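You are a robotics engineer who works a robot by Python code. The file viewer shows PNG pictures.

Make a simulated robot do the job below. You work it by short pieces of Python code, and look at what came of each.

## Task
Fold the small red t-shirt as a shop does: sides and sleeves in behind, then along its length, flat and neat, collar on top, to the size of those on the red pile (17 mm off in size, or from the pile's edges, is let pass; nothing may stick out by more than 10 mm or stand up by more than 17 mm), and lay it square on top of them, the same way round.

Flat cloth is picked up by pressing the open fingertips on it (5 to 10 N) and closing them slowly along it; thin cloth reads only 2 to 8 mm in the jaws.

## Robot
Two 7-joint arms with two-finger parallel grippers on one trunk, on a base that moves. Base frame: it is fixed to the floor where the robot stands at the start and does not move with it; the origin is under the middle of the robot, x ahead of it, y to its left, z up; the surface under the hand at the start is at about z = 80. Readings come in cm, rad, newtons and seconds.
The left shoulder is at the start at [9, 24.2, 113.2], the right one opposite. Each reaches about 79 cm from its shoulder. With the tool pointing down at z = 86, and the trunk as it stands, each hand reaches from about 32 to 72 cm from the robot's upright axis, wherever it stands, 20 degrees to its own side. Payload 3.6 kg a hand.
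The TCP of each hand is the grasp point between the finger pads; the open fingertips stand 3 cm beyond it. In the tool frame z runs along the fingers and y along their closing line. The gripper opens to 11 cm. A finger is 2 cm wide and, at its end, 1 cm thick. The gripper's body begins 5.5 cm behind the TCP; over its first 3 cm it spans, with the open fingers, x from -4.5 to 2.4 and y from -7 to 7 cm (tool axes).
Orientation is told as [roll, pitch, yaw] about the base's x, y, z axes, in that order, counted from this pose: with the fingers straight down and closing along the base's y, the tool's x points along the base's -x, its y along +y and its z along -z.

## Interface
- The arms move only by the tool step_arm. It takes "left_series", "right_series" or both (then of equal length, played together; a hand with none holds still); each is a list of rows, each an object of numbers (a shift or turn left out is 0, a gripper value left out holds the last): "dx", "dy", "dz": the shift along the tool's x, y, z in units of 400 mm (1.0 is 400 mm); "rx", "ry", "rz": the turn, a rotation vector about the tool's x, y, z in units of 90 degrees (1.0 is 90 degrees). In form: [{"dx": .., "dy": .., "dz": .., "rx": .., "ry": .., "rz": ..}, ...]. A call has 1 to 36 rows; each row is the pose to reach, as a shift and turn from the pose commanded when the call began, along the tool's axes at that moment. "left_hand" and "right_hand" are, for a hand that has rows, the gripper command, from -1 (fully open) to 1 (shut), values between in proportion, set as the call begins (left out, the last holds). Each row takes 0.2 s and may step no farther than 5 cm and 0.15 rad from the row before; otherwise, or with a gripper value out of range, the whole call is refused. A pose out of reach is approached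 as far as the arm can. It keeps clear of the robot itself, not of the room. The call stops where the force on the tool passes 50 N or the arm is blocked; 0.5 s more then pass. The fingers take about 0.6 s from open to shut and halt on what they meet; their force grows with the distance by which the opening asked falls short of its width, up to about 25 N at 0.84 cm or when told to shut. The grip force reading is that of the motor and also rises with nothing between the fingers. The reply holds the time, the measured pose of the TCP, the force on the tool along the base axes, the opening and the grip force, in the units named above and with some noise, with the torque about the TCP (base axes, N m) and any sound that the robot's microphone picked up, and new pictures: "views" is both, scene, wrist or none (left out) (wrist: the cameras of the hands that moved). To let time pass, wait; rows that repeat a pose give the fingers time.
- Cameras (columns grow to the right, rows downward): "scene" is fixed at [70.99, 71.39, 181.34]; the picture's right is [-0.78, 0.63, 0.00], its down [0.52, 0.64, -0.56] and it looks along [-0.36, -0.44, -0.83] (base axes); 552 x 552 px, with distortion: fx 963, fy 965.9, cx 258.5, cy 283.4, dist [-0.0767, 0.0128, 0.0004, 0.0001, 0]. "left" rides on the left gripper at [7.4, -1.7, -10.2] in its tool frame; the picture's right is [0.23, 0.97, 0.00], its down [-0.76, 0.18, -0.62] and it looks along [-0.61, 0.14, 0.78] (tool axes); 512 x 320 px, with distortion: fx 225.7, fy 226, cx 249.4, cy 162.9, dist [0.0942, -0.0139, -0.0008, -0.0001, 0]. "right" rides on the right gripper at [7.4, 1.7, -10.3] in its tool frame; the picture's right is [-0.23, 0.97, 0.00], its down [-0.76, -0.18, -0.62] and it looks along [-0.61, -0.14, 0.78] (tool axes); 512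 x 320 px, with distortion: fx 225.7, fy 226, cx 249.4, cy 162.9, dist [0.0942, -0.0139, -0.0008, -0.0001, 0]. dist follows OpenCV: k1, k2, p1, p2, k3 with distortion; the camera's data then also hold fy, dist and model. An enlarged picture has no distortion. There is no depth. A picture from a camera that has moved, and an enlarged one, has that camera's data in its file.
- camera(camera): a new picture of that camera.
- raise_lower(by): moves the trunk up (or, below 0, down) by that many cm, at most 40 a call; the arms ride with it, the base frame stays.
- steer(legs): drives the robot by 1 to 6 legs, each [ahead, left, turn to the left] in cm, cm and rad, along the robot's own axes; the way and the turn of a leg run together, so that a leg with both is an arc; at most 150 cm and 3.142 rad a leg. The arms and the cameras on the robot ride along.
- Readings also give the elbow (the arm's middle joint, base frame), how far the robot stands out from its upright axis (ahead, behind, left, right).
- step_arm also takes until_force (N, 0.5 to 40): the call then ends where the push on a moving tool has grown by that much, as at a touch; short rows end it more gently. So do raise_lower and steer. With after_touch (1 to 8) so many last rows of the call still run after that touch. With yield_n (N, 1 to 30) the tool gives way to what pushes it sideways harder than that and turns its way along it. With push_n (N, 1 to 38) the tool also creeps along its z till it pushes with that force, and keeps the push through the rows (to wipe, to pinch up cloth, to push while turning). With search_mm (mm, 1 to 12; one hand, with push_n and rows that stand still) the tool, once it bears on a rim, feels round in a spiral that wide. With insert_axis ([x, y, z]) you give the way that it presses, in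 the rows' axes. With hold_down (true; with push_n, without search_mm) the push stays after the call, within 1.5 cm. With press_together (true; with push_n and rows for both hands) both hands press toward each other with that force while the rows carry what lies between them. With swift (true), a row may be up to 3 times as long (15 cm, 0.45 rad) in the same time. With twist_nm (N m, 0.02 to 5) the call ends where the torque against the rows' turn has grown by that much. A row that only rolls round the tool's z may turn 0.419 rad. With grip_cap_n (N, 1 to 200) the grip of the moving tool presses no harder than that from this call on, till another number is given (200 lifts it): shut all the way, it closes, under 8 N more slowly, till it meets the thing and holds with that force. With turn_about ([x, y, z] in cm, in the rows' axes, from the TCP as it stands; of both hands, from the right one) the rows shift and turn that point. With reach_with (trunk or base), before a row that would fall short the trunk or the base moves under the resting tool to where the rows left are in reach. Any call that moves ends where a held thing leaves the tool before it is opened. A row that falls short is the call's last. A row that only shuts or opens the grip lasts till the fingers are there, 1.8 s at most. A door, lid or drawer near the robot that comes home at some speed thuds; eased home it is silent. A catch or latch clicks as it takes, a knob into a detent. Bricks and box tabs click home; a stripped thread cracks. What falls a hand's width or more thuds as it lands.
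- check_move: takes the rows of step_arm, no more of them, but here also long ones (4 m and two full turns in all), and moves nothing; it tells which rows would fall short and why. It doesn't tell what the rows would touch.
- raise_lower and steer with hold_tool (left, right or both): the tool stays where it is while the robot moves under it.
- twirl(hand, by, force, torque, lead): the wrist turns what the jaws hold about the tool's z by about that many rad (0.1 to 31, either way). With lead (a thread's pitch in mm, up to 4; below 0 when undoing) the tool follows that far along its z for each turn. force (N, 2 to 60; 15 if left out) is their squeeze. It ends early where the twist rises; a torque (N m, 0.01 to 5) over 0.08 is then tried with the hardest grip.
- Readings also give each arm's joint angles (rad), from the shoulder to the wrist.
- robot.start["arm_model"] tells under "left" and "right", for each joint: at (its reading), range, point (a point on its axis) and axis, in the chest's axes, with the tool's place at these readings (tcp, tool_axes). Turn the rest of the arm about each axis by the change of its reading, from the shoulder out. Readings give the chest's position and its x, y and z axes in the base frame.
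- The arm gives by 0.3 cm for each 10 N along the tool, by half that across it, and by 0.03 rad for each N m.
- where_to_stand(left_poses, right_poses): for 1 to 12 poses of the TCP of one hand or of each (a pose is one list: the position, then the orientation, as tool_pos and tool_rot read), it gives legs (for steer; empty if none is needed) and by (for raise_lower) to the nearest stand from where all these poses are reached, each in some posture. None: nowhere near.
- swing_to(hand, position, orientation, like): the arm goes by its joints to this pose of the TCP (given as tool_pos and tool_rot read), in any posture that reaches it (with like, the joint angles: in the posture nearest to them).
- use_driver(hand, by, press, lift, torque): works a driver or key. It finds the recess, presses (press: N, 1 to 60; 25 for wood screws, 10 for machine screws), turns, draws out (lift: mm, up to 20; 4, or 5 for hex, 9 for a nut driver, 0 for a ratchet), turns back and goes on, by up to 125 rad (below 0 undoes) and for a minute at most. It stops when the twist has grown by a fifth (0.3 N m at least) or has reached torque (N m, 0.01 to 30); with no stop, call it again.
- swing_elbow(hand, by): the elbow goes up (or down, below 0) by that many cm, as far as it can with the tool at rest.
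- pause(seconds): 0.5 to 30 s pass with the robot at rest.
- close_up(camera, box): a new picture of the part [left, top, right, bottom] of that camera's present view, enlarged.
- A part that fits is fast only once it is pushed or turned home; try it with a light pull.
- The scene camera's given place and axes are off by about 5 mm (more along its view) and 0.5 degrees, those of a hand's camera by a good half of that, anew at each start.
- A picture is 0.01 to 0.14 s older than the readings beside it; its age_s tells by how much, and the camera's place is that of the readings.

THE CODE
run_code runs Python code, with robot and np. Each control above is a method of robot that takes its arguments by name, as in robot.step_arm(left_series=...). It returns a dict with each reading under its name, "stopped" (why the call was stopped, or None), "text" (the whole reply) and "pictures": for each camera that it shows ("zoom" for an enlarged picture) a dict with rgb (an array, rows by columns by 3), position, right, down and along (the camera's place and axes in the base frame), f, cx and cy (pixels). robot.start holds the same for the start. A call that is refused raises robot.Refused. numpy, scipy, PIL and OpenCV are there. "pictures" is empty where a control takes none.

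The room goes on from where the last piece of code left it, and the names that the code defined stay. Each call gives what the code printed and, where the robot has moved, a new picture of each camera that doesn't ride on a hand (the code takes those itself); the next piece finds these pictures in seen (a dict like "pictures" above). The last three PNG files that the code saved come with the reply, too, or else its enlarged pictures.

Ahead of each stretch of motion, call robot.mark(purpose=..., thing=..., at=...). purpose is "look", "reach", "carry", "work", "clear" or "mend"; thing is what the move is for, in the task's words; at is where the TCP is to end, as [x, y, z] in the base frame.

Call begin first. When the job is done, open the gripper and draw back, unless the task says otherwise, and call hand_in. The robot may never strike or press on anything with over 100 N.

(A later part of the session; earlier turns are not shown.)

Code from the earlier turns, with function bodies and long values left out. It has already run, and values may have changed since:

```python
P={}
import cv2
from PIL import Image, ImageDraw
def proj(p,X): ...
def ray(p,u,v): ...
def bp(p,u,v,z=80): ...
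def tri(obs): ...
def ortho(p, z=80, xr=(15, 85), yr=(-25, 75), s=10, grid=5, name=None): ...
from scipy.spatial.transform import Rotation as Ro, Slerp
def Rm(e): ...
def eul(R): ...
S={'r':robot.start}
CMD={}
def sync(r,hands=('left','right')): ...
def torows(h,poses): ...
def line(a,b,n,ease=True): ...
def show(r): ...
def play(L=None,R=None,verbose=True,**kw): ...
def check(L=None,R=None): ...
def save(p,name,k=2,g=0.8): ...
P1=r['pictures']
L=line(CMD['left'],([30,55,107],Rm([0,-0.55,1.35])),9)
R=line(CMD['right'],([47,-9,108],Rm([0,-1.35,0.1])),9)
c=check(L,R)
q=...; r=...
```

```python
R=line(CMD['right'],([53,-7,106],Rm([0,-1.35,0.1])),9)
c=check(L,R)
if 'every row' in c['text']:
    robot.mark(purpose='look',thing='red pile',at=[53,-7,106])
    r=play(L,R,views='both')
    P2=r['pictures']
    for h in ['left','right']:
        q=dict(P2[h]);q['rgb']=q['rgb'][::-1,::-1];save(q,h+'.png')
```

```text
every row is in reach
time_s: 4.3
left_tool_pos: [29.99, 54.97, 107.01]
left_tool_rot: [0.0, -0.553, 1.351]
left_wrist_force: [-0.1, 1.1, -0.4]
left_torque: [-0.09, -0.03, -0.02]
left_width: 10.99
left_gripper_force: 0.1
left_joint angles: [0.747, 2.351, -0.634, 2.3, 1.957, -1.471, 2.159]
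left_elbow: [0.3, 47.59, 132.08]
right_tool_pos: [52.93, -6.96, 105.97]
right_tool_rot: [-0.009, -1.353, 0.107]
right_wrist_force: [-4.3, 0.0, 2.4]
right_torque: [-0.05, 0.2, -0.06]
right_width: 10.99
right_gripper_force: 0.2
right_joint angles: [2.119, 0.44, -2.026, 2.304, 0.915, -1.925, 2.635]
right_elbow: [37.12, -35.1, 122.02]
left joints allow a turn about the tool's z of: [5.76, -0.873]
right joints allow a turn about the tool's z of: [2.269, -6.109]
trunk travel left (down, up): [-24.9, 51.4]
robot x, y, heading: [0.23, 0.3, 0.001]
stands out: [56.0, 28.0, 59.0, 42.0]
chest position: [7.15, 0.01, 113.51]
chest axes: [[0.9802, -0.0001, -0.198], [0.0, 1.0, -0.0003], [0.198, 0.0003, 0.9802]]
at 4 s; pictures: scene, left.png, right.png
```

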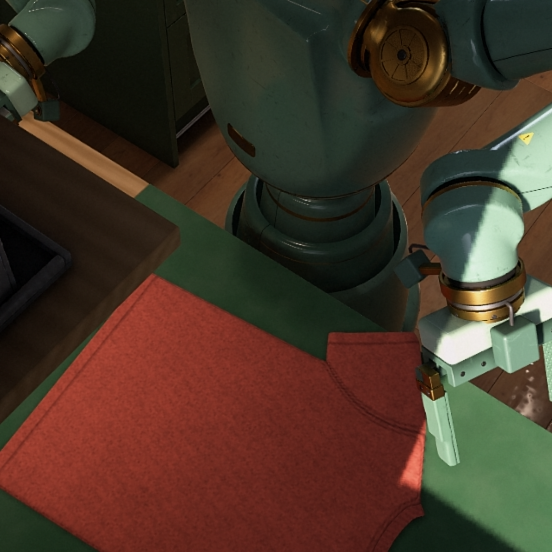

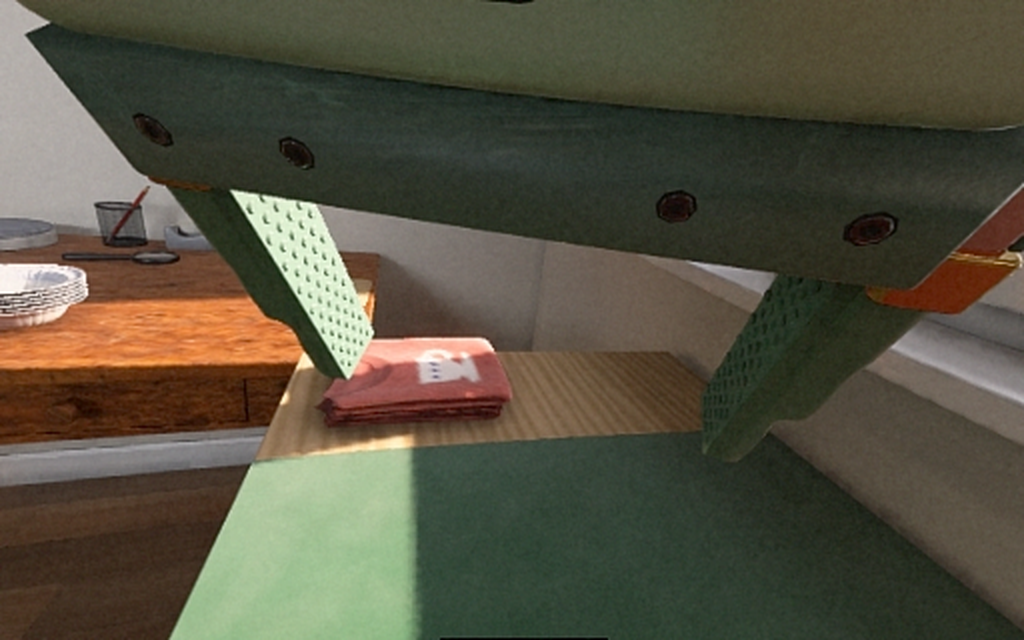

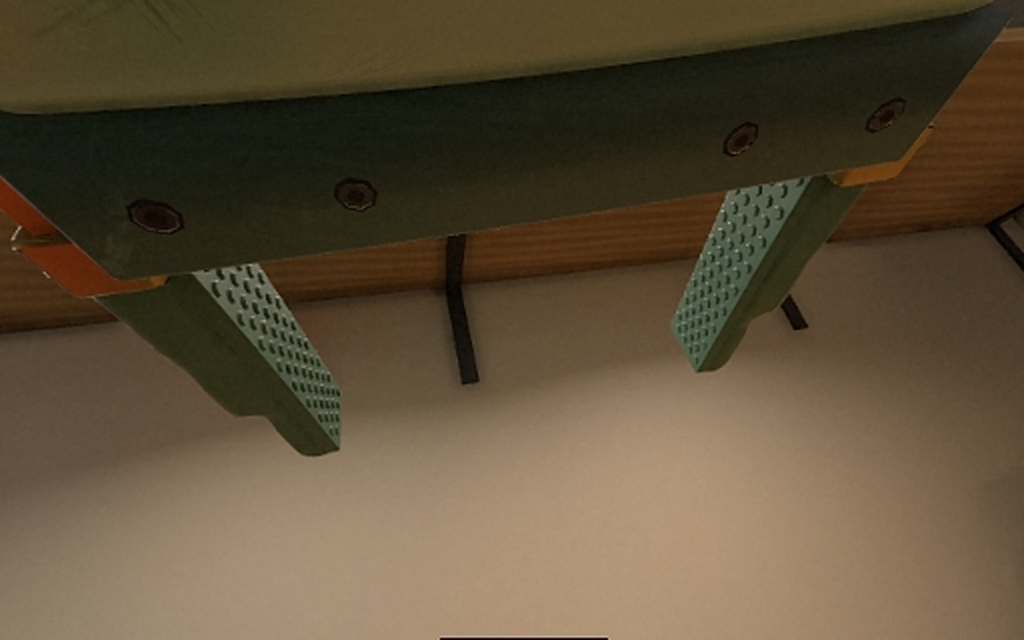

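```python
r=robot.close_up(camera='left',box=[245,80,375,170])
Z1=r['pictures']['zoom']
print({k:v for k,v in Z1.items() if k!='rgb'},Z1['rgb'].shape)
q=dict(Z1);q['rgb']=q['rgb'][::-1,::-1];save(q,'z.png',k=2)
ortho(P2['left'],z=80,xr=(-5,65),yr=(65,135),s=12,grid=5,name='o_left.png')
ortho(P2['scene'],xr=(10,75),yr=(-10,70),s=12,grid=5,name='o_scene.png')
# shelf on wall
th=np.radians(13.1);U=np.array([np.cos(th),np.sin(th),0]);V=np.array([-np.sin(th),np.cos(th),0])
w=np.array([89,9,80])@U+1
p=P2['right']
for (a,b) in [(0,333),(450,287),(985,225),(470,383)]:
    d=ray(p,511.5-a/2,319.5-b/2);t=(w-p['position']@U)/(d@U);print(p['position']+t*d)
```

```text
{'position': array([ 29.09,  43.24, 111.85]), 'right': array([-0.9926,  0.0242, -0.1191]), 'down': array([-0.1032,  0.3508,  0.9307]), 'along': array([ 0.0643,  0.9362, -0.3457]), 'f': 813.3, 'cx': 43.5, 'cy': 294.4, 'age_s': 0.102} (320, 512, 3)
[ 82.62990044  40.78593566 130.62536217]
[ 92.32930339  -0.89476527 130.87504351]
[113.16352017 -90.424478   131.82676405]
[ 92.40850404  -1.2351098  117.68709196]
at 4 s; pictures: z.png, o_left.png, o_scene.png
```

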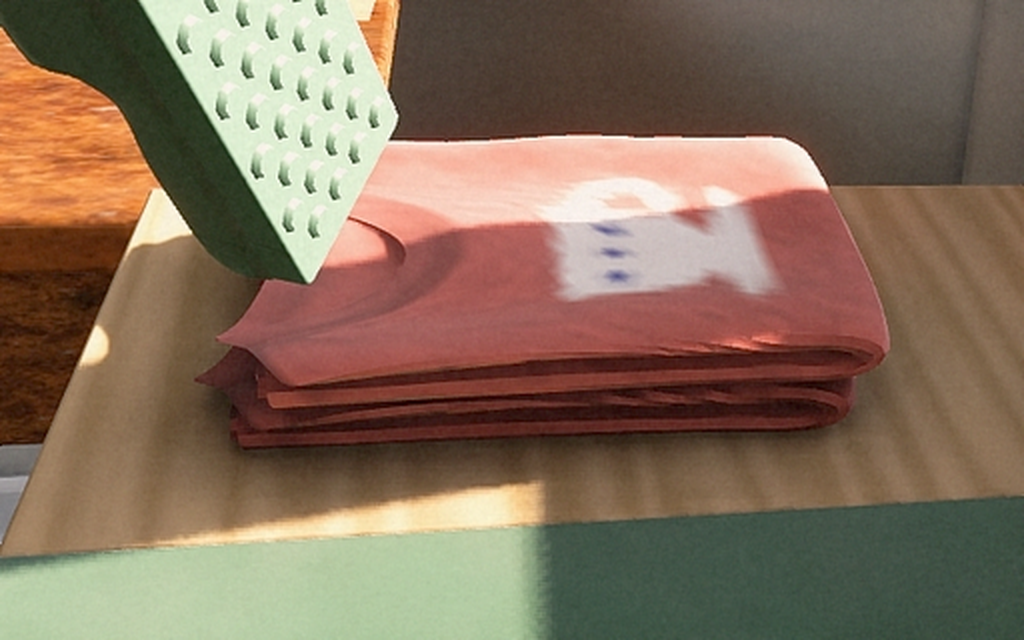

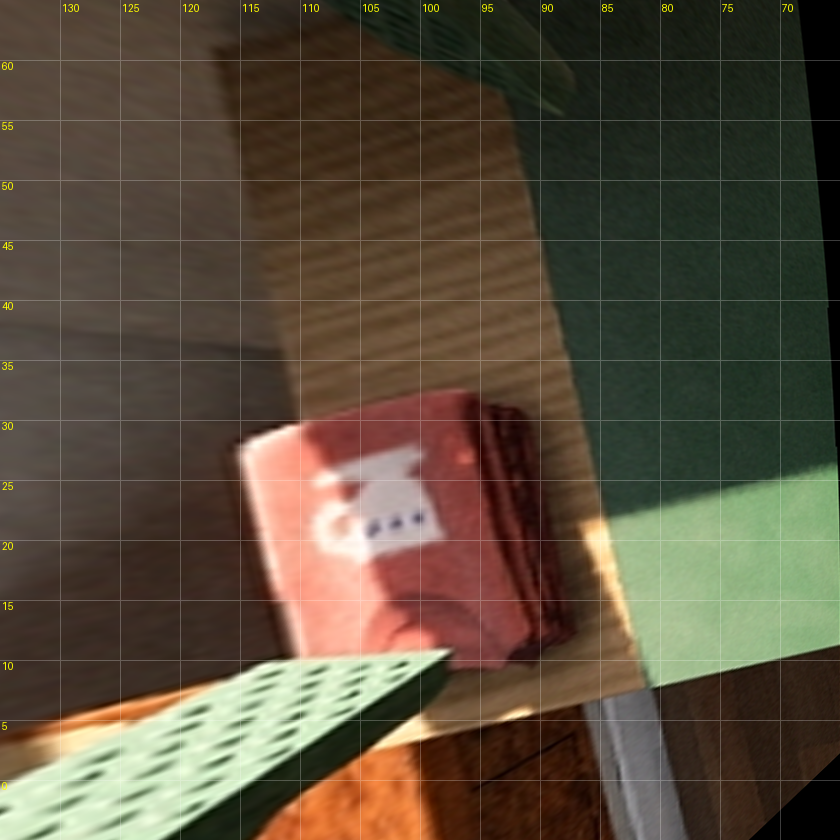

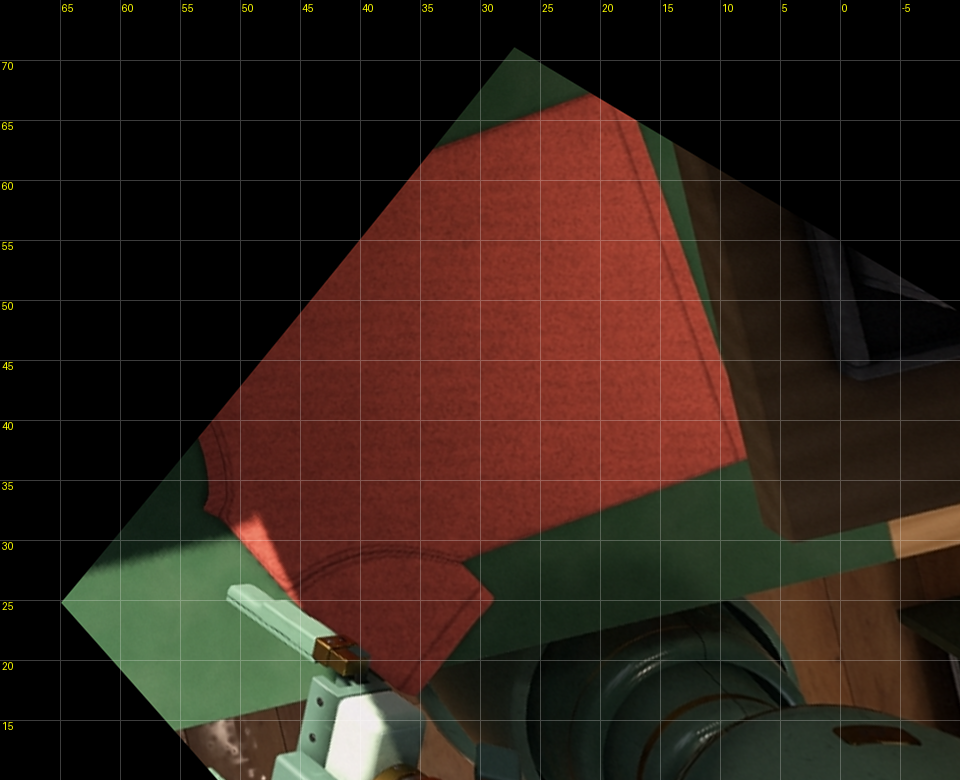

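```python
def orthoF(ps,O,ang,z=80,ar=(-30,30),sr=(-8,52),s=16,grid=5,name=None,g=0.75,marks=None):
    # frame: origin O(x,y), a axis at angle ang (up in picture), s axis 90 deg to its left (left in picture)
    if isinstance(ps,dict): ps=[ps]
    A=np.array([np.cos(ang),np.sin(ang),0]);B=np.array([-np.sin(ang),np.cos(ang),0])
    H=int((ar[1]-ar[0])*s);W=int((sr[1]-sr[0])*s)
    aa=ar[1]-(np.arange(H)+.5)/s; ss=sr[1]-(np.arange(W)+.5)/s
    X=np.array([O[0],O[1],z])+aa[:,None,None]*A+ss[None,:,None]*B
    out=np.zeros((H,W,3),np.uint8)
    for p in ps:
        uv=proj(p,X).astype(np.float32);h,w=p['rgb'].shape[:2]
        im=cv2.remap(p['rgb'],uv[...,0],uv[...,1],cv2.INTER_CUBIC,borderMode=cv2.BORDER_REPLICATE)
        m=(uv[...,0]>=0)&(uv[...,0]<=w-1)&(uv[...,1]>=3)&(uv[...,1]<=h-4)
        out[m]=im[m]
    if name:
        I=Image.fromarray((255*(out/255.)**g).astype(np.uint8)).convert('RGBA');Ov=Image.new('RGBA',I.size,(0,0,0,0));D=ImageDraw.Draw(Ov)
        if grid:
            for x in np.arange(np.ceil(ar[0]/grid)*grid,ar[1],grid):
                D.line([(0,(ar[1]-x)*s),(W,(ar[1]-x)*s)],fill=(255,255,255,55));D.text((2,(ar[1]-x)*s),f'{x:g}',fill=(255,255,0,255))
            for y in np.arange(np.ceil(sr[0]/grid)*grid,sr[1],grid):
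                D.line([((sr[1]-y)*s,0),((sr[1]-y)*s,H)],fill=(255,255,255,55));D.text(((sr[1]-y)*s+2,2),f'{y:g}',fill=(255,255,0,255))
        for (a_,s_) in (marks or []):
            u,v=(sr[1]-s_)*s,(ar[1]-a_)*s;D.ellipse([u-3,v-3,u+3,v+3],outline=(0,255,255,255))
        Image.alpha_composite(I,Ov).convert('RGB').save(name)
    return out
def scene_hi():
    ps=[robot.camera(camera='scene')['pictures']['scene']]
    for b in ([0,250,302,552],[200,250,502,552]):
        ps.append(robot.close_up(camera='scene',box=b)['pictures']['zoom'])
    return ps
SC0=scene_hi()
O=np.array([52.7,13.0]);ang=np.radians(19.3)
orthoF(SC0,O,ang,z=80.3,name='a.png')
orthoF([P1['left'],P['left']],O,ang,z=80.3,name='b.png')
orthoF([P1['right'],P['right']],O,ang,z=80.3,name='c.png')
```

```text
at 4 s; pictures: a.png, b.png, c.png
```

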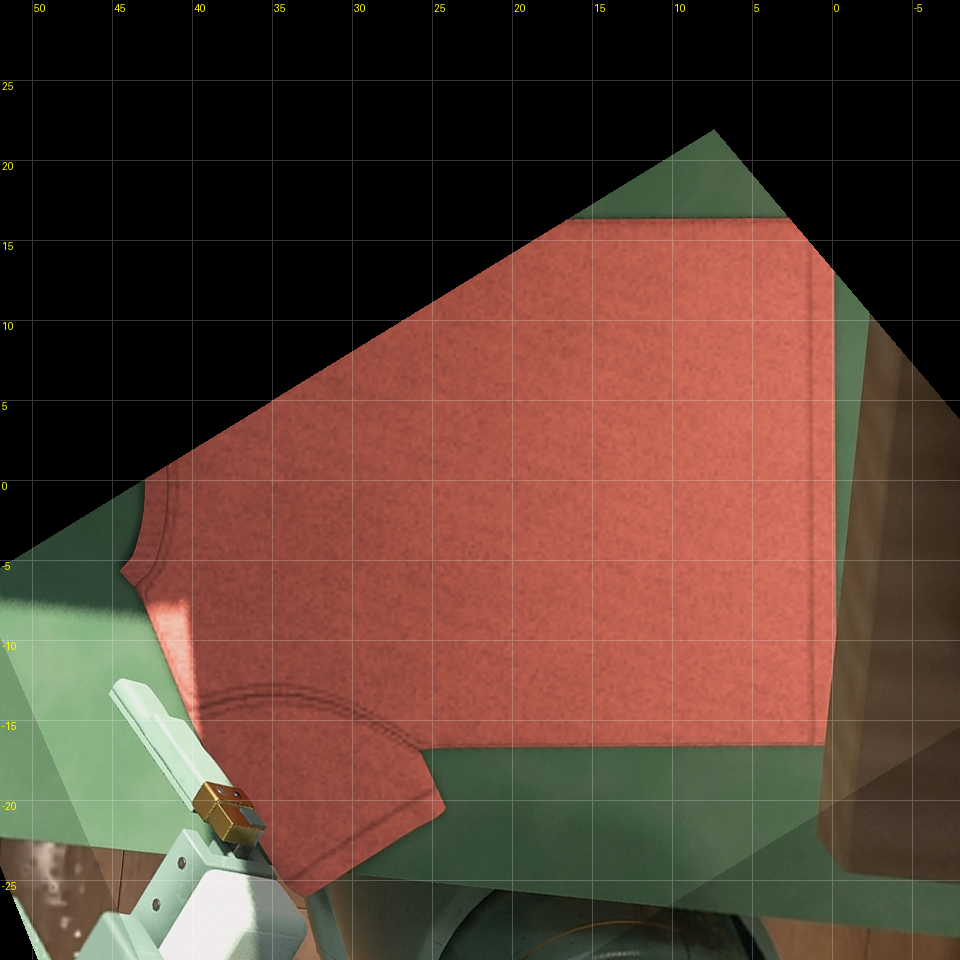

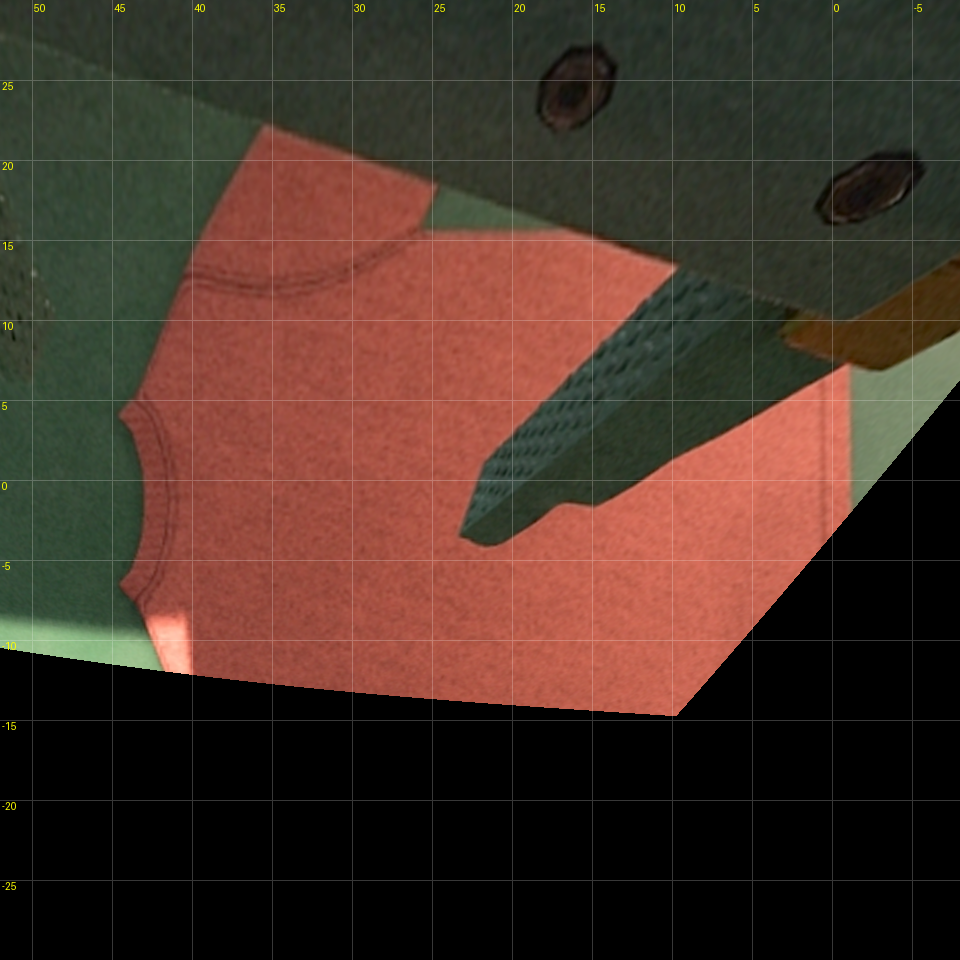

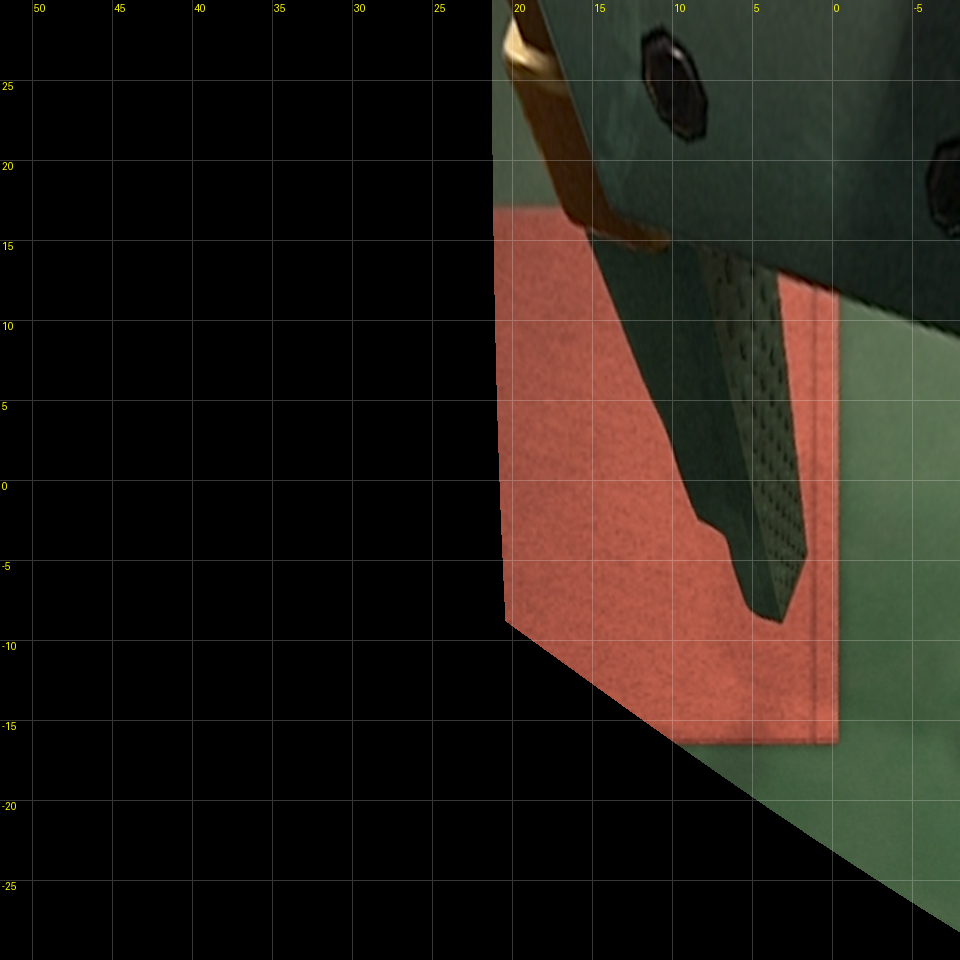

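```python
ang=np.radians(19.5);O=np.array([52.75,13.0])
A=np.array([np.cos(ang),np.sin(ang),0]);B=np.array([-np.sin(ang),np.cos(ang),0]);Zv=np.array([0,0,1.])
def W(a,s,z): return np.array([O[0],O[1],z])+a*A+s*B
def AS(p): d=np.asarray(p,float)-[O[0],O[1],0]; return np.round([d@A,d@B,d[2]],2)
yl=ang-np.pi/2;yr=ang+np.pi/2
lp=[list(W(a,s,83))+[0,0,yl] for a,s in [(-22,33),(22,33),(0,33)]]
rp=[list(W(a,s,83))+[0,0,yr] for a,s in [(-14.5,3),(14.5,3),(0,3)]]
print(robot.where_to_stand(left_poses=lp,right_poses=rp)['text'])
r=robot.close_up(camera='scene',box=[355,480,447,552]);save(r['pictures']['zoom'],'z.png',k=1.5,g=0.6)
r=robot.close_up(camera='scene',box=[320,310,430,420]);save(r['pictures']['zoom'],'z2.png',k=1.5,g=0.6)
print(AS([0.23,0.3,0]))
```

```text
legs: None
by: None
[-53.75   5.56   0.  ]
at 4 s; pictures: scene, z.png, z2.png
```

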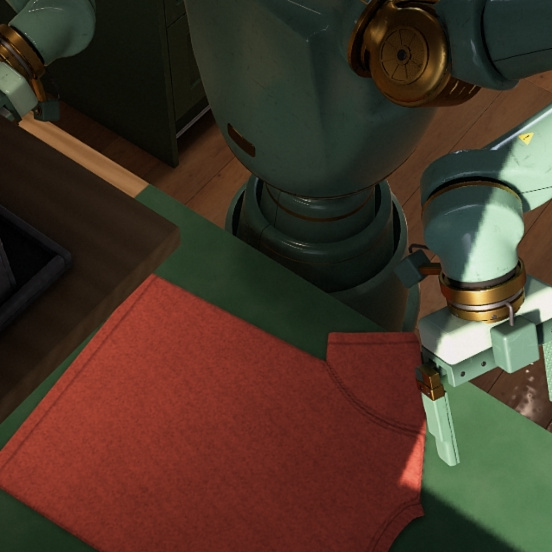

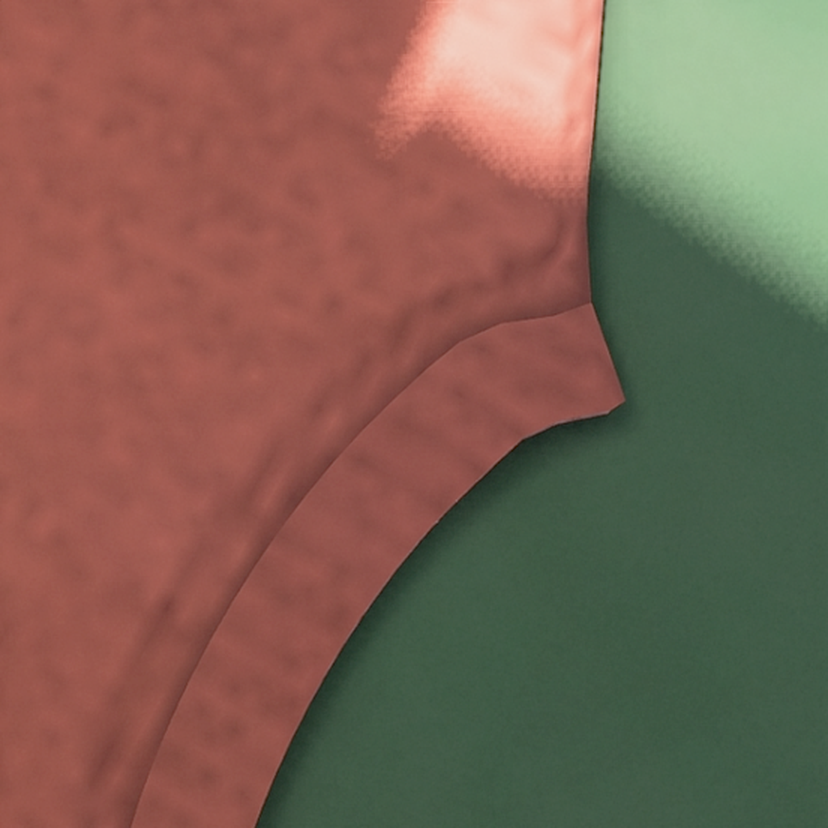

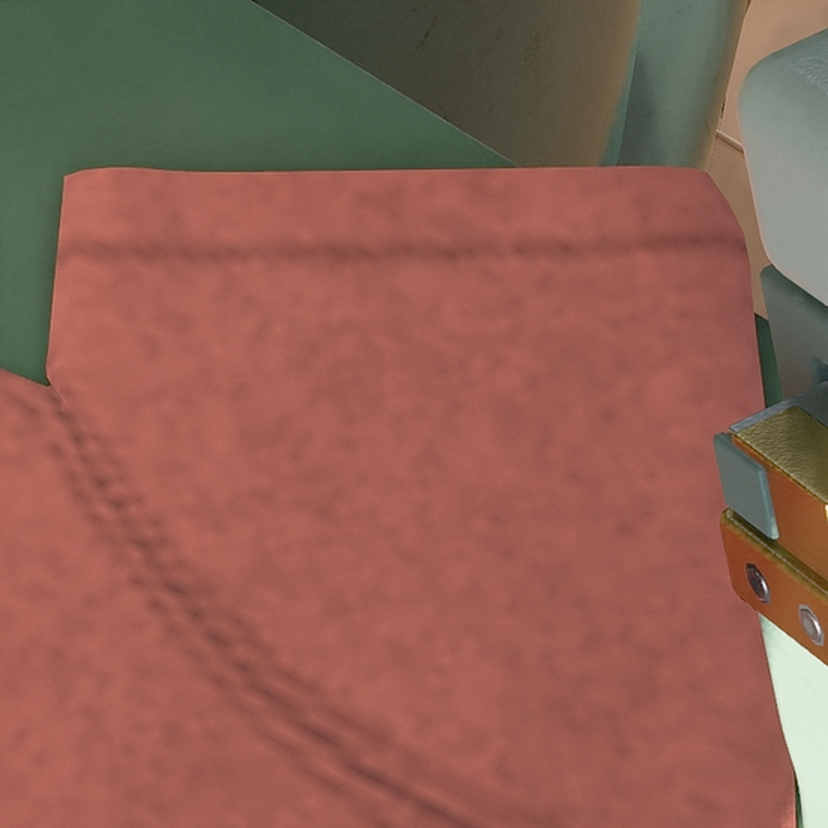

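```python
def pose6(a,s,z,yaw): return [float(v) for v in W(a,s,z)]+[0,0,float(yaw)]
for nm,lp,rp in [('near',[(-22,33),(5,33)],[(-14.5,3),(-2,3)]),('far',[(22,33),(-5,33)],[(14.5,3),(2,3)]),('both',[(-21,33),(19,33)],[(-14.5,3),(14.5,3)])]:
    print(nm,robot.where_to_stand(left_poses=[pose6(a,s,83,yl) for a,s in lp],right_poses=[pose6(a,s,83,yr) for a,s in rp])['text'])
AM=robot.start['arm_model']
def fk(h,q):
    m=AM[h];R=np.eye(3);t=np.zeros(3);pts=[]
    for i in range(7):
        p=np.array(m['point'][i]);ax=np.array(m['axis'][i]);ax=ax/np.linalg.norm(ax)
        pts.append(R@p+t)
        Ri=Ro.from_rotvec(ax*(q[i]-m['at'][i])).as_matrix()
        t=t+R@(p-Ri@p);R=R@Ri
    return R@np.array(m['tcp'])+t,R@np.array(m['tool_axes']).T,np.array(pts)
r=S['r'];C=np.array(r['chest axes']).T;c0=np.array(r['chest position'])
for h in ['left','right']:
    p,R,pts=fk(h,r[h+'_joint angles']);print(C@p+c0,eul(C@R),r[h+'_tool_pos']);print((pts@C.T+c0).round(1))
```

```text
near legs: [[7.5, 7.5, 0.0], [0.0, 0.0, 0.262]]
by: 10.0
far legs: [[15.0, 7.5, 0.0], [0.0, 0.0, 0.262]]
by: 0.0
both legs: None
by: None
[ 29.93796655  54.95513261 107.08132139] [-0.00282996 -0.55281163  1.35474189] [29.99, 54.97, 107.01]
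[[  9.1  17.3 113.1]
 [  9.1  24.2 113.1]
 [  5.6  30.8 118.8]
 [  0.3  47.5 132. ]
 [  9.7  48.4 130.2]
 [ 27.7  45.2 123.3]
 [ 28.4  48.  118.6]]
[ 52.88714665  -7.04842077 105.95504421] [-0.01195122 -1.35103438  0.10908146] [52.93, -6.96, 105.97]
[[  9.1 -17.4 113.1]
 [  9.1 -24.2 113.1]
 [ 17.  -28.2 116. ]
 [ 37.1 -35.1 122. ]
 [ 38.2 -26.2 118.3]
 [ 34.4  -8.8 110.1]
 [ 39.8  -8.3 108.9]]
at 4 s; pictures: scene
```

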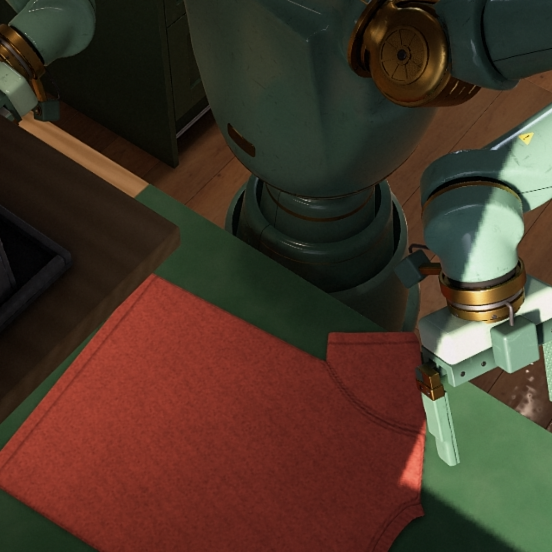

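```python
for x in [24,27,30,64,67,69,71,74,78]:
    print(x,end=': ');check(L=[(np.array([x,18,83.]),Rm([0,0,-np.pi/2]))])
```

```text
24: left hand would fall short: row 1 (row 1: joint 4 at its end (1 is at the shoulder); short by 38.0 cm and 2.478 rad; the last pose is in reach with the trunk moved by 10.0 cm; with reach_with the robot looks for a place from which the rows are in reach)
27: left hand would fall short: row 1 (row 1: joint 4 at its end (1 is at the shoulder); short by 37.4 cm and 2.461 rad; the last pose is in reach with the trunk moved by 5.0 cm; with reach_with the robot looks for a place from which the rows are in reach)
30: left hand would fall short: row 1 (row 1: joint 4 at its end (1 is at the shoulder); short by 36.9 cm and 2.443 rad; another posture of the arm reaches the last pose; with reach_with the robot looks for a place from which the rows are in reach)
64: every row is in reach
67: every row is in reach
69: left hand would fall short: row 1 (row 1: the arm is stretched; short by 0.9 cm and 0.035 rad; the last pose is in reach with the trunk moved by -15.0 cm; with reach_with the robot looks for a place from which the rows are in reach)
71: left hand would fall short: row 1 (row 1: the arm is stretched; short by 2.8 cm and 0.14 rad; the last pose is in reach with the trunk moved by -20.0 cm; with reach_with the robot looks for a place from which the rows are in reach)
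74: left hand would fall short: row 1 (row 1: the arm is stretched; short by 5.7 cm and 0.262 rad; the last pose is in reach with the trunk moved by -15.0 cm; with reach_with the robot looks for a place from which the rows are in reach)
78: left hand would fall short: row 1 (row 1: the arm is stretched; short by 9.5 cm and 0.419 rad; no clear posture reaches the last pose from here; it does with the base 10.0 cm ahead and 0.0 to the left and the trunk moved by -15.0; with reach_with the robot looks for a place from which the rows are in reach)
at 4 s; pictures: scene
```

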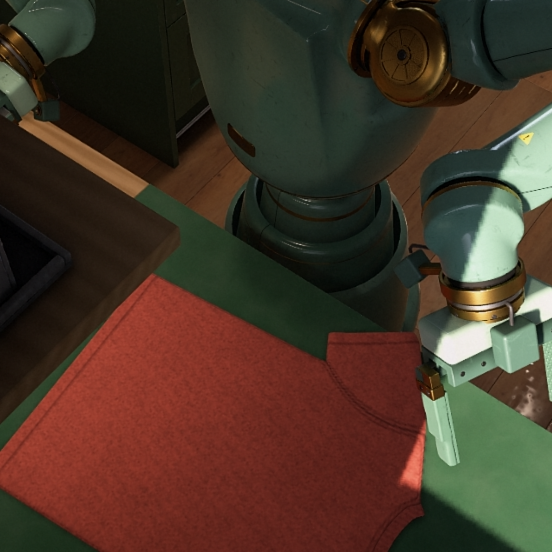

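```python
def leg_to(x,y,h):
    x0,y0,h0=S['r']['robot x, y, heading'];w=h-h0
    d=np.array([[np.cos(h0),np.sin(h0)],[-np.sin(h0),np.cos(h0)]])@np.array([x-x0,y-y0])
    M=np.eye(2) if abs(w)<1e-4 else np.array([[np.sin(w)/w,-(1-np.cos(w))/w],[(1-np.cos(w))/w,np.sin(w)/w]])
    v=np.linalg.solve(M,d);return [float(v[0]),float(v[1]),float(w)]
t=W(-52.7,17.5,0);lg=leg_to(t[0],t[1],0.25);print(lg)
robot.mark(purpose='reach',thing='small red t-shirt',at=[float(v) for v in W(-22,32.5,90)])
r=robot.steer(legs=[lg]);S['r']=r;sync(r);print(r['text'])
P3={h:robot.camera(camera=h)['pictures'][h] for h in ['left','right']}
q=dict(P3['left']);q['rgb']=q['rgb'][::-1,::-1];save(q,'l.png')
```

```text
[-1.5266244152070791, 11.919470970044541, 0.249]
time_s: 6.3
left_tool_pos: [12.66, 72.2, 107.01]
left_tool_rot: [0.0, -0.553, 1.599]
left_wrist_force: [0.0, 1.0, -0.6]
left_torque: [-0.07, -0.01, 0.01]
left_width: 10.99
left_gripper_force: 0.1
left_joint angles: [0.747, 2.349, -0.635, 2.3, 1.955, -1.471, 2.157]
left_elbow: [-14.3, 57.8, 132.0]
right_tool_pos: [50.09, 17.74, 106.0]
right_tool_rot: [-0.007, -1.352, 0.353]
right_wrist_force: [-3.8, -1.1, 2.6]
right_torque: [-0.08, 0.2, -0.03]
right_width: 10.99
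right_gripper_force: 0.0
right_joint angles: [2.121, 0.44, -2.025, 2.304, 0.913, -1.922, 2.634]
right_elbow: [41.6, -13.39, 121.99]
trunk travel left (down, up): [-24.8, 51.5]
robot x, y, heading: [-3.29, 11.82, 0.248]
stands out: [56.0, 30.0, 59.0, 42.0]
chest position: [3.97, 13.33, 113.52]
chest axes: [[0.9503, 0.2402, -0.198], [-0.2451, 0.9695, -0.0001], [0.1919, 0.0487, 0.9802]]
at 6 s; pictures: scene, l.png
```

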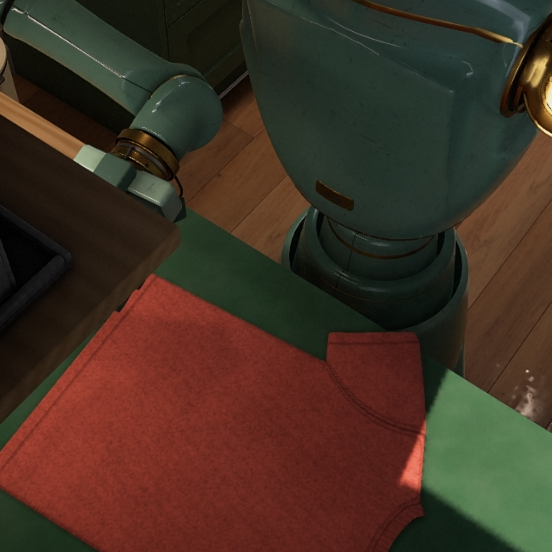

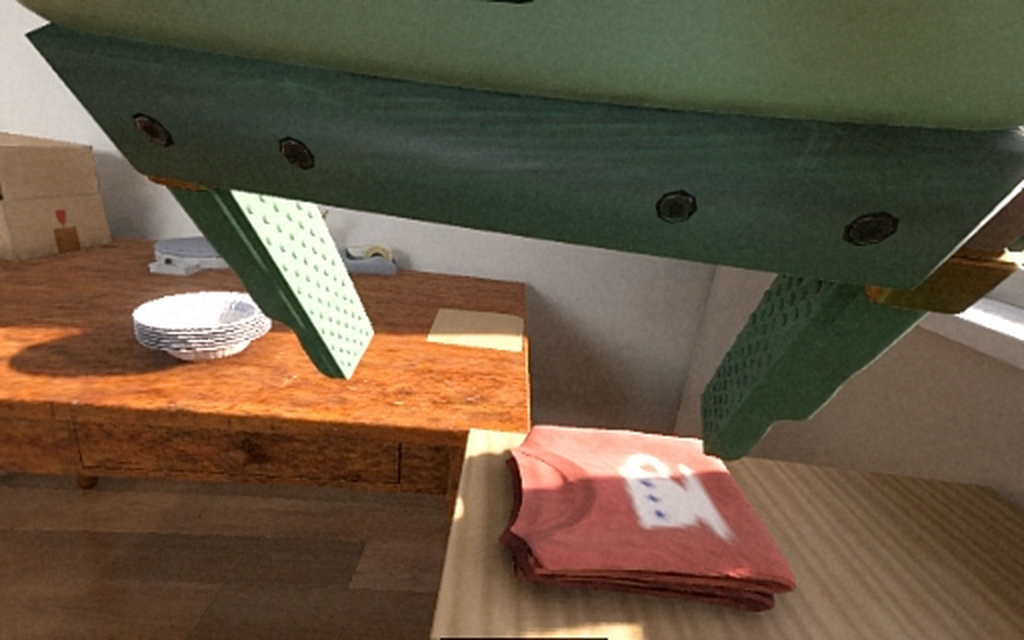

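```python
Z2=robot.close_up(camera='left',box=[100,5,276,115])['pictures']['zoom']
q=dict(Z2);q['rgb']=q['rgb'][::-1,::-1];save(q,'z.png',k=2.5)
SC1=scene_hi()
def fl(p,u,v,k): 
    h,w=p['rgb'].shape[:2];return (p,w-0.5-(u+.5)/k,h-0.5-(v+.5)/k)
orthoF(Z1,[20,97],th,z=83.3,ar=(-17,17),sr=(-14,14),s=24,grid=2,name='a.png')
orthoF(Z2,[20,97],th,z=83.3,ar=(-17,17),sr=(-14,14),s=24,grid=2,name='b.png')
```

```text
at 6 s; pictures: z.png, a.png, b.png
```

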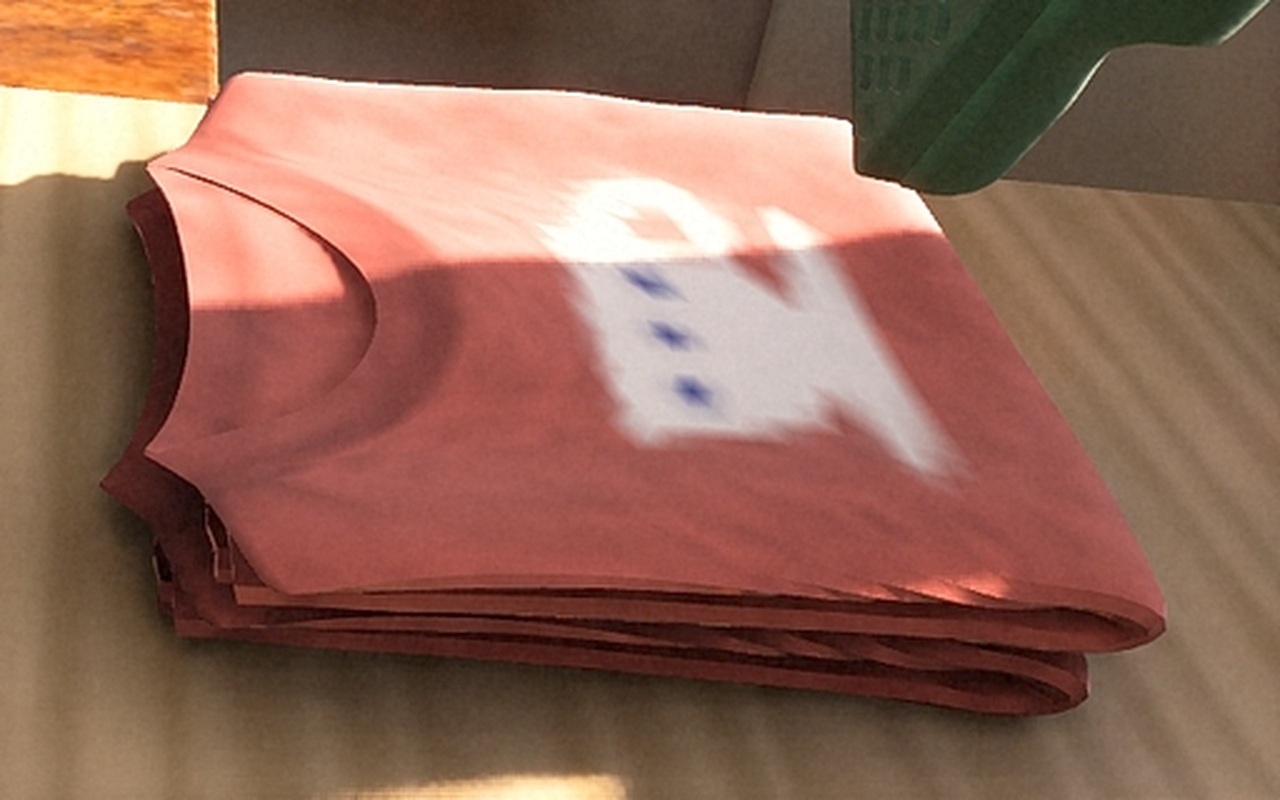

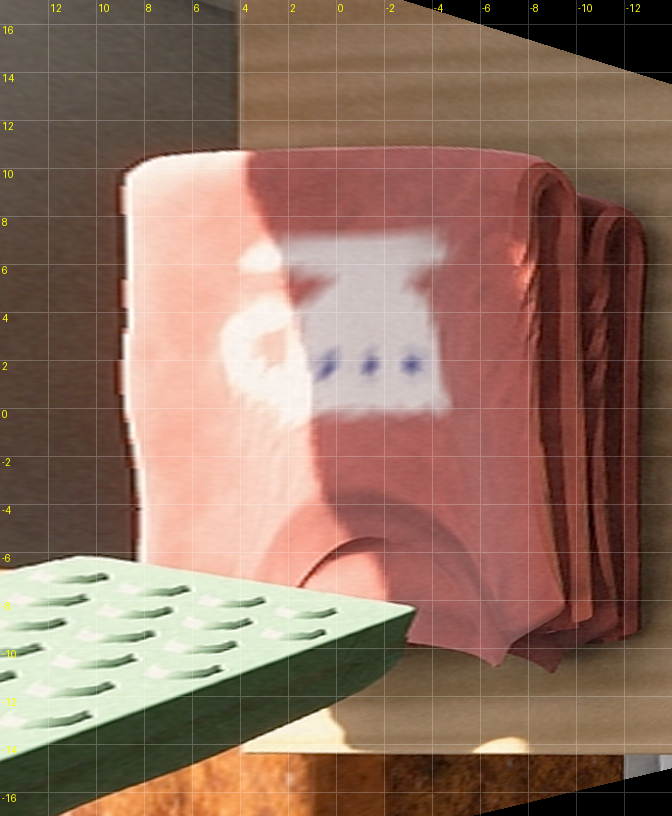

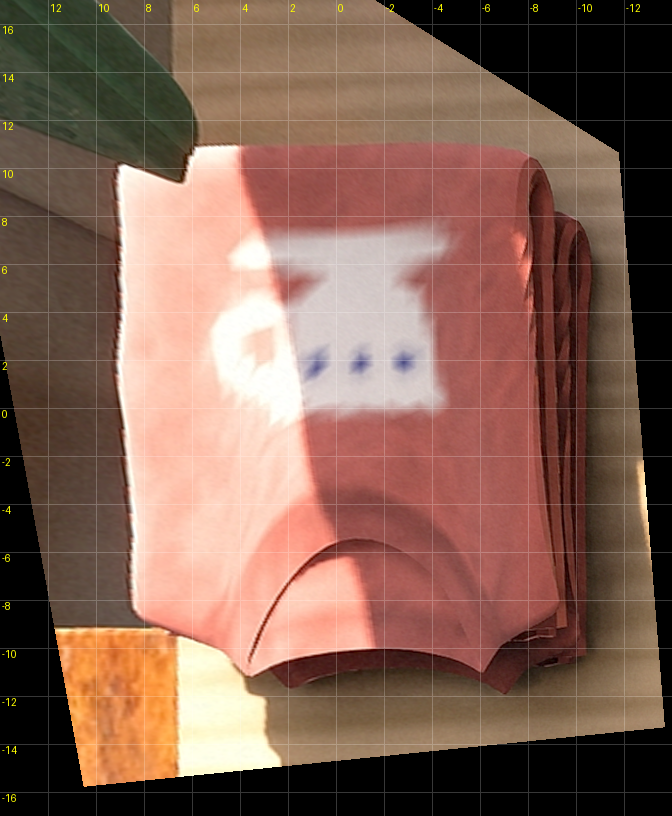

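```python
def UV(p): p=np.asarray(p);return np.round([p@U,p@V,p[2]],2)
for nm,a,b in [('star1',(618,276),(691,391)),('star2',(611,250),(672,335)),('neck',(217,340),(146,456)),('neck low',(195,379),(100,486)),('hemcorner',(268,406),(236,603)),('vneck',(404,256),(376,312))]:
    X,e=tri([fl(Z1,*a,2),fl(Z2,*b,2.5)]);print(nm,UV(X),e)
X,e=tri([fl(Z1,152,190,2),fl(P3['left'],470,429,2)]);print('table corner',UV(X),e)
for z in (82.3,82.9):
    print(z,[ (nm,UV(bp(*fl(Z2,u,v,2.5),z))) for nm,u,v in [('neckN',146,456),('neckF',148,166),('shN',285,594),('shF',236,73),('foldN',1160,610),('foldF',850,120),('midN',700,580),('midF',560,92)]])
print(UV(bp(*fl(Z2,178,636,2.5),80)),UV(bp(*fl(Z2,1030,716,2.5),80)))
```

```text
star1 [43.38 87.28 83.09] [array([-0.6,  0.8]), array([ 0.8, -0.8])]
star2 [43.25 88.75 83.37] [array([-0.9,  1.1]), array([ 1.1, -1.2])]
neck [30.55 84.52 82.5 ] [array([-0.3,  0.3]), array([ 0.3, -0.2])]
neck low [29.69 85.56 80.44] [array([-0.4,  0.4]), array([ 0.4, -0.3])]
hemcorner [32.46 81.31 82.09] [array([-1.1,  0.9]), array([ 1.1, -0.9])]
vneck [36.06 89.11 82.98] [array([-0.4,  0.5]), array([ 0.5, -0.4])]
table corner [ 25.68 101.67  79.46] [array([-0.8,  0.6]), array([ 0.3, -0.2])]
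82.3 [('neckN', array([30.58, 84.74, 82.3 ])), ('neckF', array([30.42, 94.87, 82.3 ])), ('shN', array([33.51, 81.5 , 82.3 ])), ('shF', array([33.01, 99.76, 82.3 ])), ('foldN', array([52.79, 82.96, 82.3 ])), ('foldF', array([ 52.48, 100.51,  82.3 ])), ('midN', array([42.5 , 82.71, 82.3 ])), ('midF', array([ 43.2 , 100.47,  82.3 ]))]
82.9 [('neckN', array([30.53, 84.15, 82.9 ])), ('neckF', array([30.37, 94.08, 82.9 ])), ('shN', array([33.4 , 80.98, 82.9 ])), ('shF', array([32.91, 98.87, 82.9 ])), ('foldN', array([52.29, 82.41, 82.9 ])), ('foldF', array([51.98, 99.61, 82.9 ])), ('midN', array([42.21, 82.16, 82.9 ])), ('midF', array([42.89, 99.56, 82.9 ]))]
[31.58 82.25 80.  ] [50.11 82.02 80.  ]
at 6 s; pictures: none, as the robot has not moved
```

```python
def G(w): return float(1-2*w/11)
def bez(pts,t):
    pts=[np.asarray(p,float) for p in pts]
    while len(pts)>1: pts=[a*(1-t)+b*t for a,b in zip(pts[:-1],pts[1:])]
    return pts[0]
def ease(t,k=0.5): return (1-k)*t+k*(0.5-0.5*np.cos(np.pi*t))
def curve(h,ctrl,Rend,n,rfrac=1.0,k=0.5,start=None):
    p0,Ra=start or CMD[h];sl=Slerp([0,1],Ro.from_matrix([Ra,Rend]));out=[]
    for i in range(1,n+1):
        t=i/n;out.append((bez([p0]+list(ctrl),ease(t,k)),sl(min(1,ease(min(1,t/rfrac),0.2))).as_matrix()))
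    return out
def steps(h,q):
    q=[CMD[h]]+q
    return max(np.linalg.norm(a[0]-b[0]) for a,b in zip(q,q[1:])),max(Ro.from_matrix(a[1].T@b[1]).magnitude() for a,b in zip(q,q[1:]))
RL=Rm([0,0,yl]);RR=Rm([0,0,yr])
L=curve('left',[[30,62,104],W(-17,36,97),W(-22,33.3,88.5)],RL,24)
R=curve('right',[W(-8,2,98),W(-14.3,2,88.5)],RR,24)
print(steps('left',L),steps('right',R),eul(L[12][1]))
c=check(L,R)
```

```text
(np.float64(2.4867214103417066), 0.1318012632549792) (np.float64(1.1918395227974425), 0.09130497047883306) [ 0.24094766 -0.23252768 -0.00769348]
left hand would fall short: row 11, 12, 13, 14, 15, 16, 17, 18, 19, 20, 21, 22, 23, 24 (row 11: joint 4 at its end (1 is at the shoulder); short by 0.7 cm and 0.035 rad; the last pose is in reach with the trunk moved by 5.0 cm; with reach_with the robot looks for a place from which the rows are in reach)
at 6 s; pictures: scene
```

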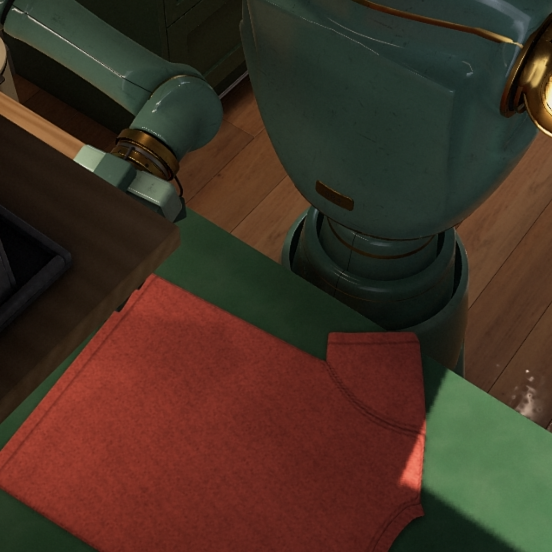

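```python
q=np.array(S['r']['left_joint angles'])
for j4 in (2.3,2.45,2.513,0.035,0.3):
    q[3]=j4;p,Rr,pts=fk('left',q);print(j4,np.linalg.norm(pts[5]-pts[1]))
r=S['r'];C=np.array(r['chest axes']).T;c0=np.array(r['chest position'])
shL=C@np.array([1.94,24.15,0])+c0;print(shL,AS(shL))
print([round(float(np.linalg.norm(p-19*Rr[:,2]-shL)),1) for p,Rr in L])
for a in (-22,-21,-20):print(a,np.linalg.norm(W(a,33.3,102)-shL))
```

```text
2.3 29.916038594098012
2.45 25.92586312029368
2.513 24.207040835480786
0.035 60.086514033453206
0.3 60.193449771644005
[-1.05583000e-01  3.72094130e+01  1.13133465e+02] [-41.74  40.46 113.13]
[29.7, 29.3, 29.0, 28.6, 28.1, 27.6, 27.0, 26.3, 25.6, 24.8, 24.0, 23.2, 22.5, 21.9, 21.3, 20.9, 20.6, 20.5, 20.5, 20.6, 20.8, 21.0, 21.4, 21.7]
-22 23.7708257257315
-21 24.607668532219478
-20 25.456286954307984
at 6 s; pictures: none, as the robot has not moved
```

```python
robot.mark(purpose='reach',thing='near sleeve and hem of the red t-shirt',at=[float(v) for v in W(-22,33.3,88.5)])
r=robot.raise_lower(by=8);S['r']=r;sync(r);print(r['text'])
L=curve('left',[[34,66,100],W(-15,38,92),W(-22,33.3,88)],RL,24)
R=curve('right',[W(-8,2,98),W(-14.3,2,88)],RR,24)
print(steps('left',L),steps('right',R))
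c=check(L,R)
```

```text
time_s: 7.8
left_tool_pos: [12.7, 72.16, 114.93]
left_tool_rot: [-0.007, -0.555, 1.606]
left_wrist_force: [0.0, 1.0, -0.7]
left_torque: [-0.05, -0.02, 0.0]
left_width: 10.99
left_gripper_force: 0.0
left_joint angles: [0.347, 2.562, -0.574, 2.239, 1.958, -1.08, 2.051]
left_elbow: [-10.32, 53.58, 146.41]
right_tool_pos: [50.16, 17.71, 113.92]
right_tool_rot: [-0.028, -1.349, 0.375]
right_wrist_force: [-4.0, -1.1, 2.6]
right_torque: [-0.09, 0.2, -0.05]
right_width: 10.99
right_gripper_force: 0.1
right_joint angles: [1.018, 0.389, -0.99, 2.217, 0.482, -1.906, 1.6]
right_elbow: [35.0, -13.7, 103.78]
trunk travel left (down, up): [-32.8, 43.5]
robot x, y, heading: [-3.29, 11.83, 0.248]
stands out: [57.0, 30.0, 59.0, 41.0]
chest position: [1.44, 12.69, 121.44]
chest axes: [[0.962, 0.2431, -0.1246], [-0.245, 0.9695, -0.0003], [0.1207, 0.0308, 0.9922]]
(np.float64(2.7311234376751323), 0.13202845196035912) (np.float64(1.6051305581095598), 0.09107277312633609)
every row is in reach
at 8 s; pictures: scene
```

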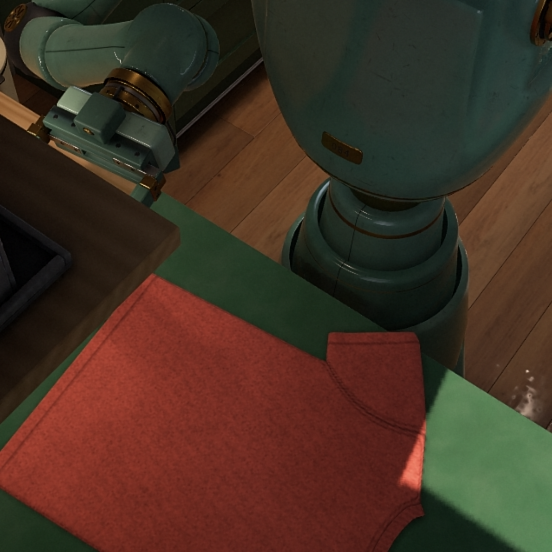

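```python
r=play(L,R,left_hand=G(3.8),right_hand=G(3.4),views='wrist')
Pw=r['pictures']
def wsave(p,name,k=2):
    q=dict(p);q['rgb']=q['rgb'][::-1,::-1];save(q,name,k=k)
wsave(Pw['left'],'l.png');wsave(Pw['right'],'r.png')
```

```text
time_s: 13.1
left_tool_pos: [20.59, 36.96, 88.1]
left_tool_rot: [-0.007, -0.002, -1.239]
left_wrist_force: [0.1, 0.0, 0.5]
left_torque: [0.0, 0.01, 0.0]
left_width: 3.79
left_gripper_force: 0.2
left_joint angles: [-1.155, 2.559, 0.616, 2.402, 1.377, -1.016, 0.653]
left_elbow: [19.22, 58.4, 126.6]
right_tool_pos: [38.53, 10.29, 88.04]
right_tool_rot: [-0.004, -0.004, 1.913]
right_wrist_force: [-0.3, 0.4, 0.2]
right_torque: [-0.06, -0.03, -0.01]
right_width: 3.36
right_gripper_force: 0.0
right_joint angles: [1.203, 0.585, -1.461, 1.958, 1.738, -1.902, 0.297]
right_elbow: [36.6, -18.7, 108.41]
left joints allow a turn about the tool's z of: [3.665, -2.269]
right joints allow a turn about the tool's z of: [2.793, -3.316]
trunk travel left (down, up): [-32.8, 43.5]
robot x, y, heading: [-3.3, 11.83, 0.248]
stands out: [46.0, 30.0, 47.0, 45.0]
chest position: [1.42, 12.65, 121.41]
chest axes: [[0.9619, 0.2432, -0.1245], [-0.2451, 0.9695, 0.0001], [0.1207, 0.0305, 0.9922]]
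at 13 s; pictures: scene, l.png, r.png
```

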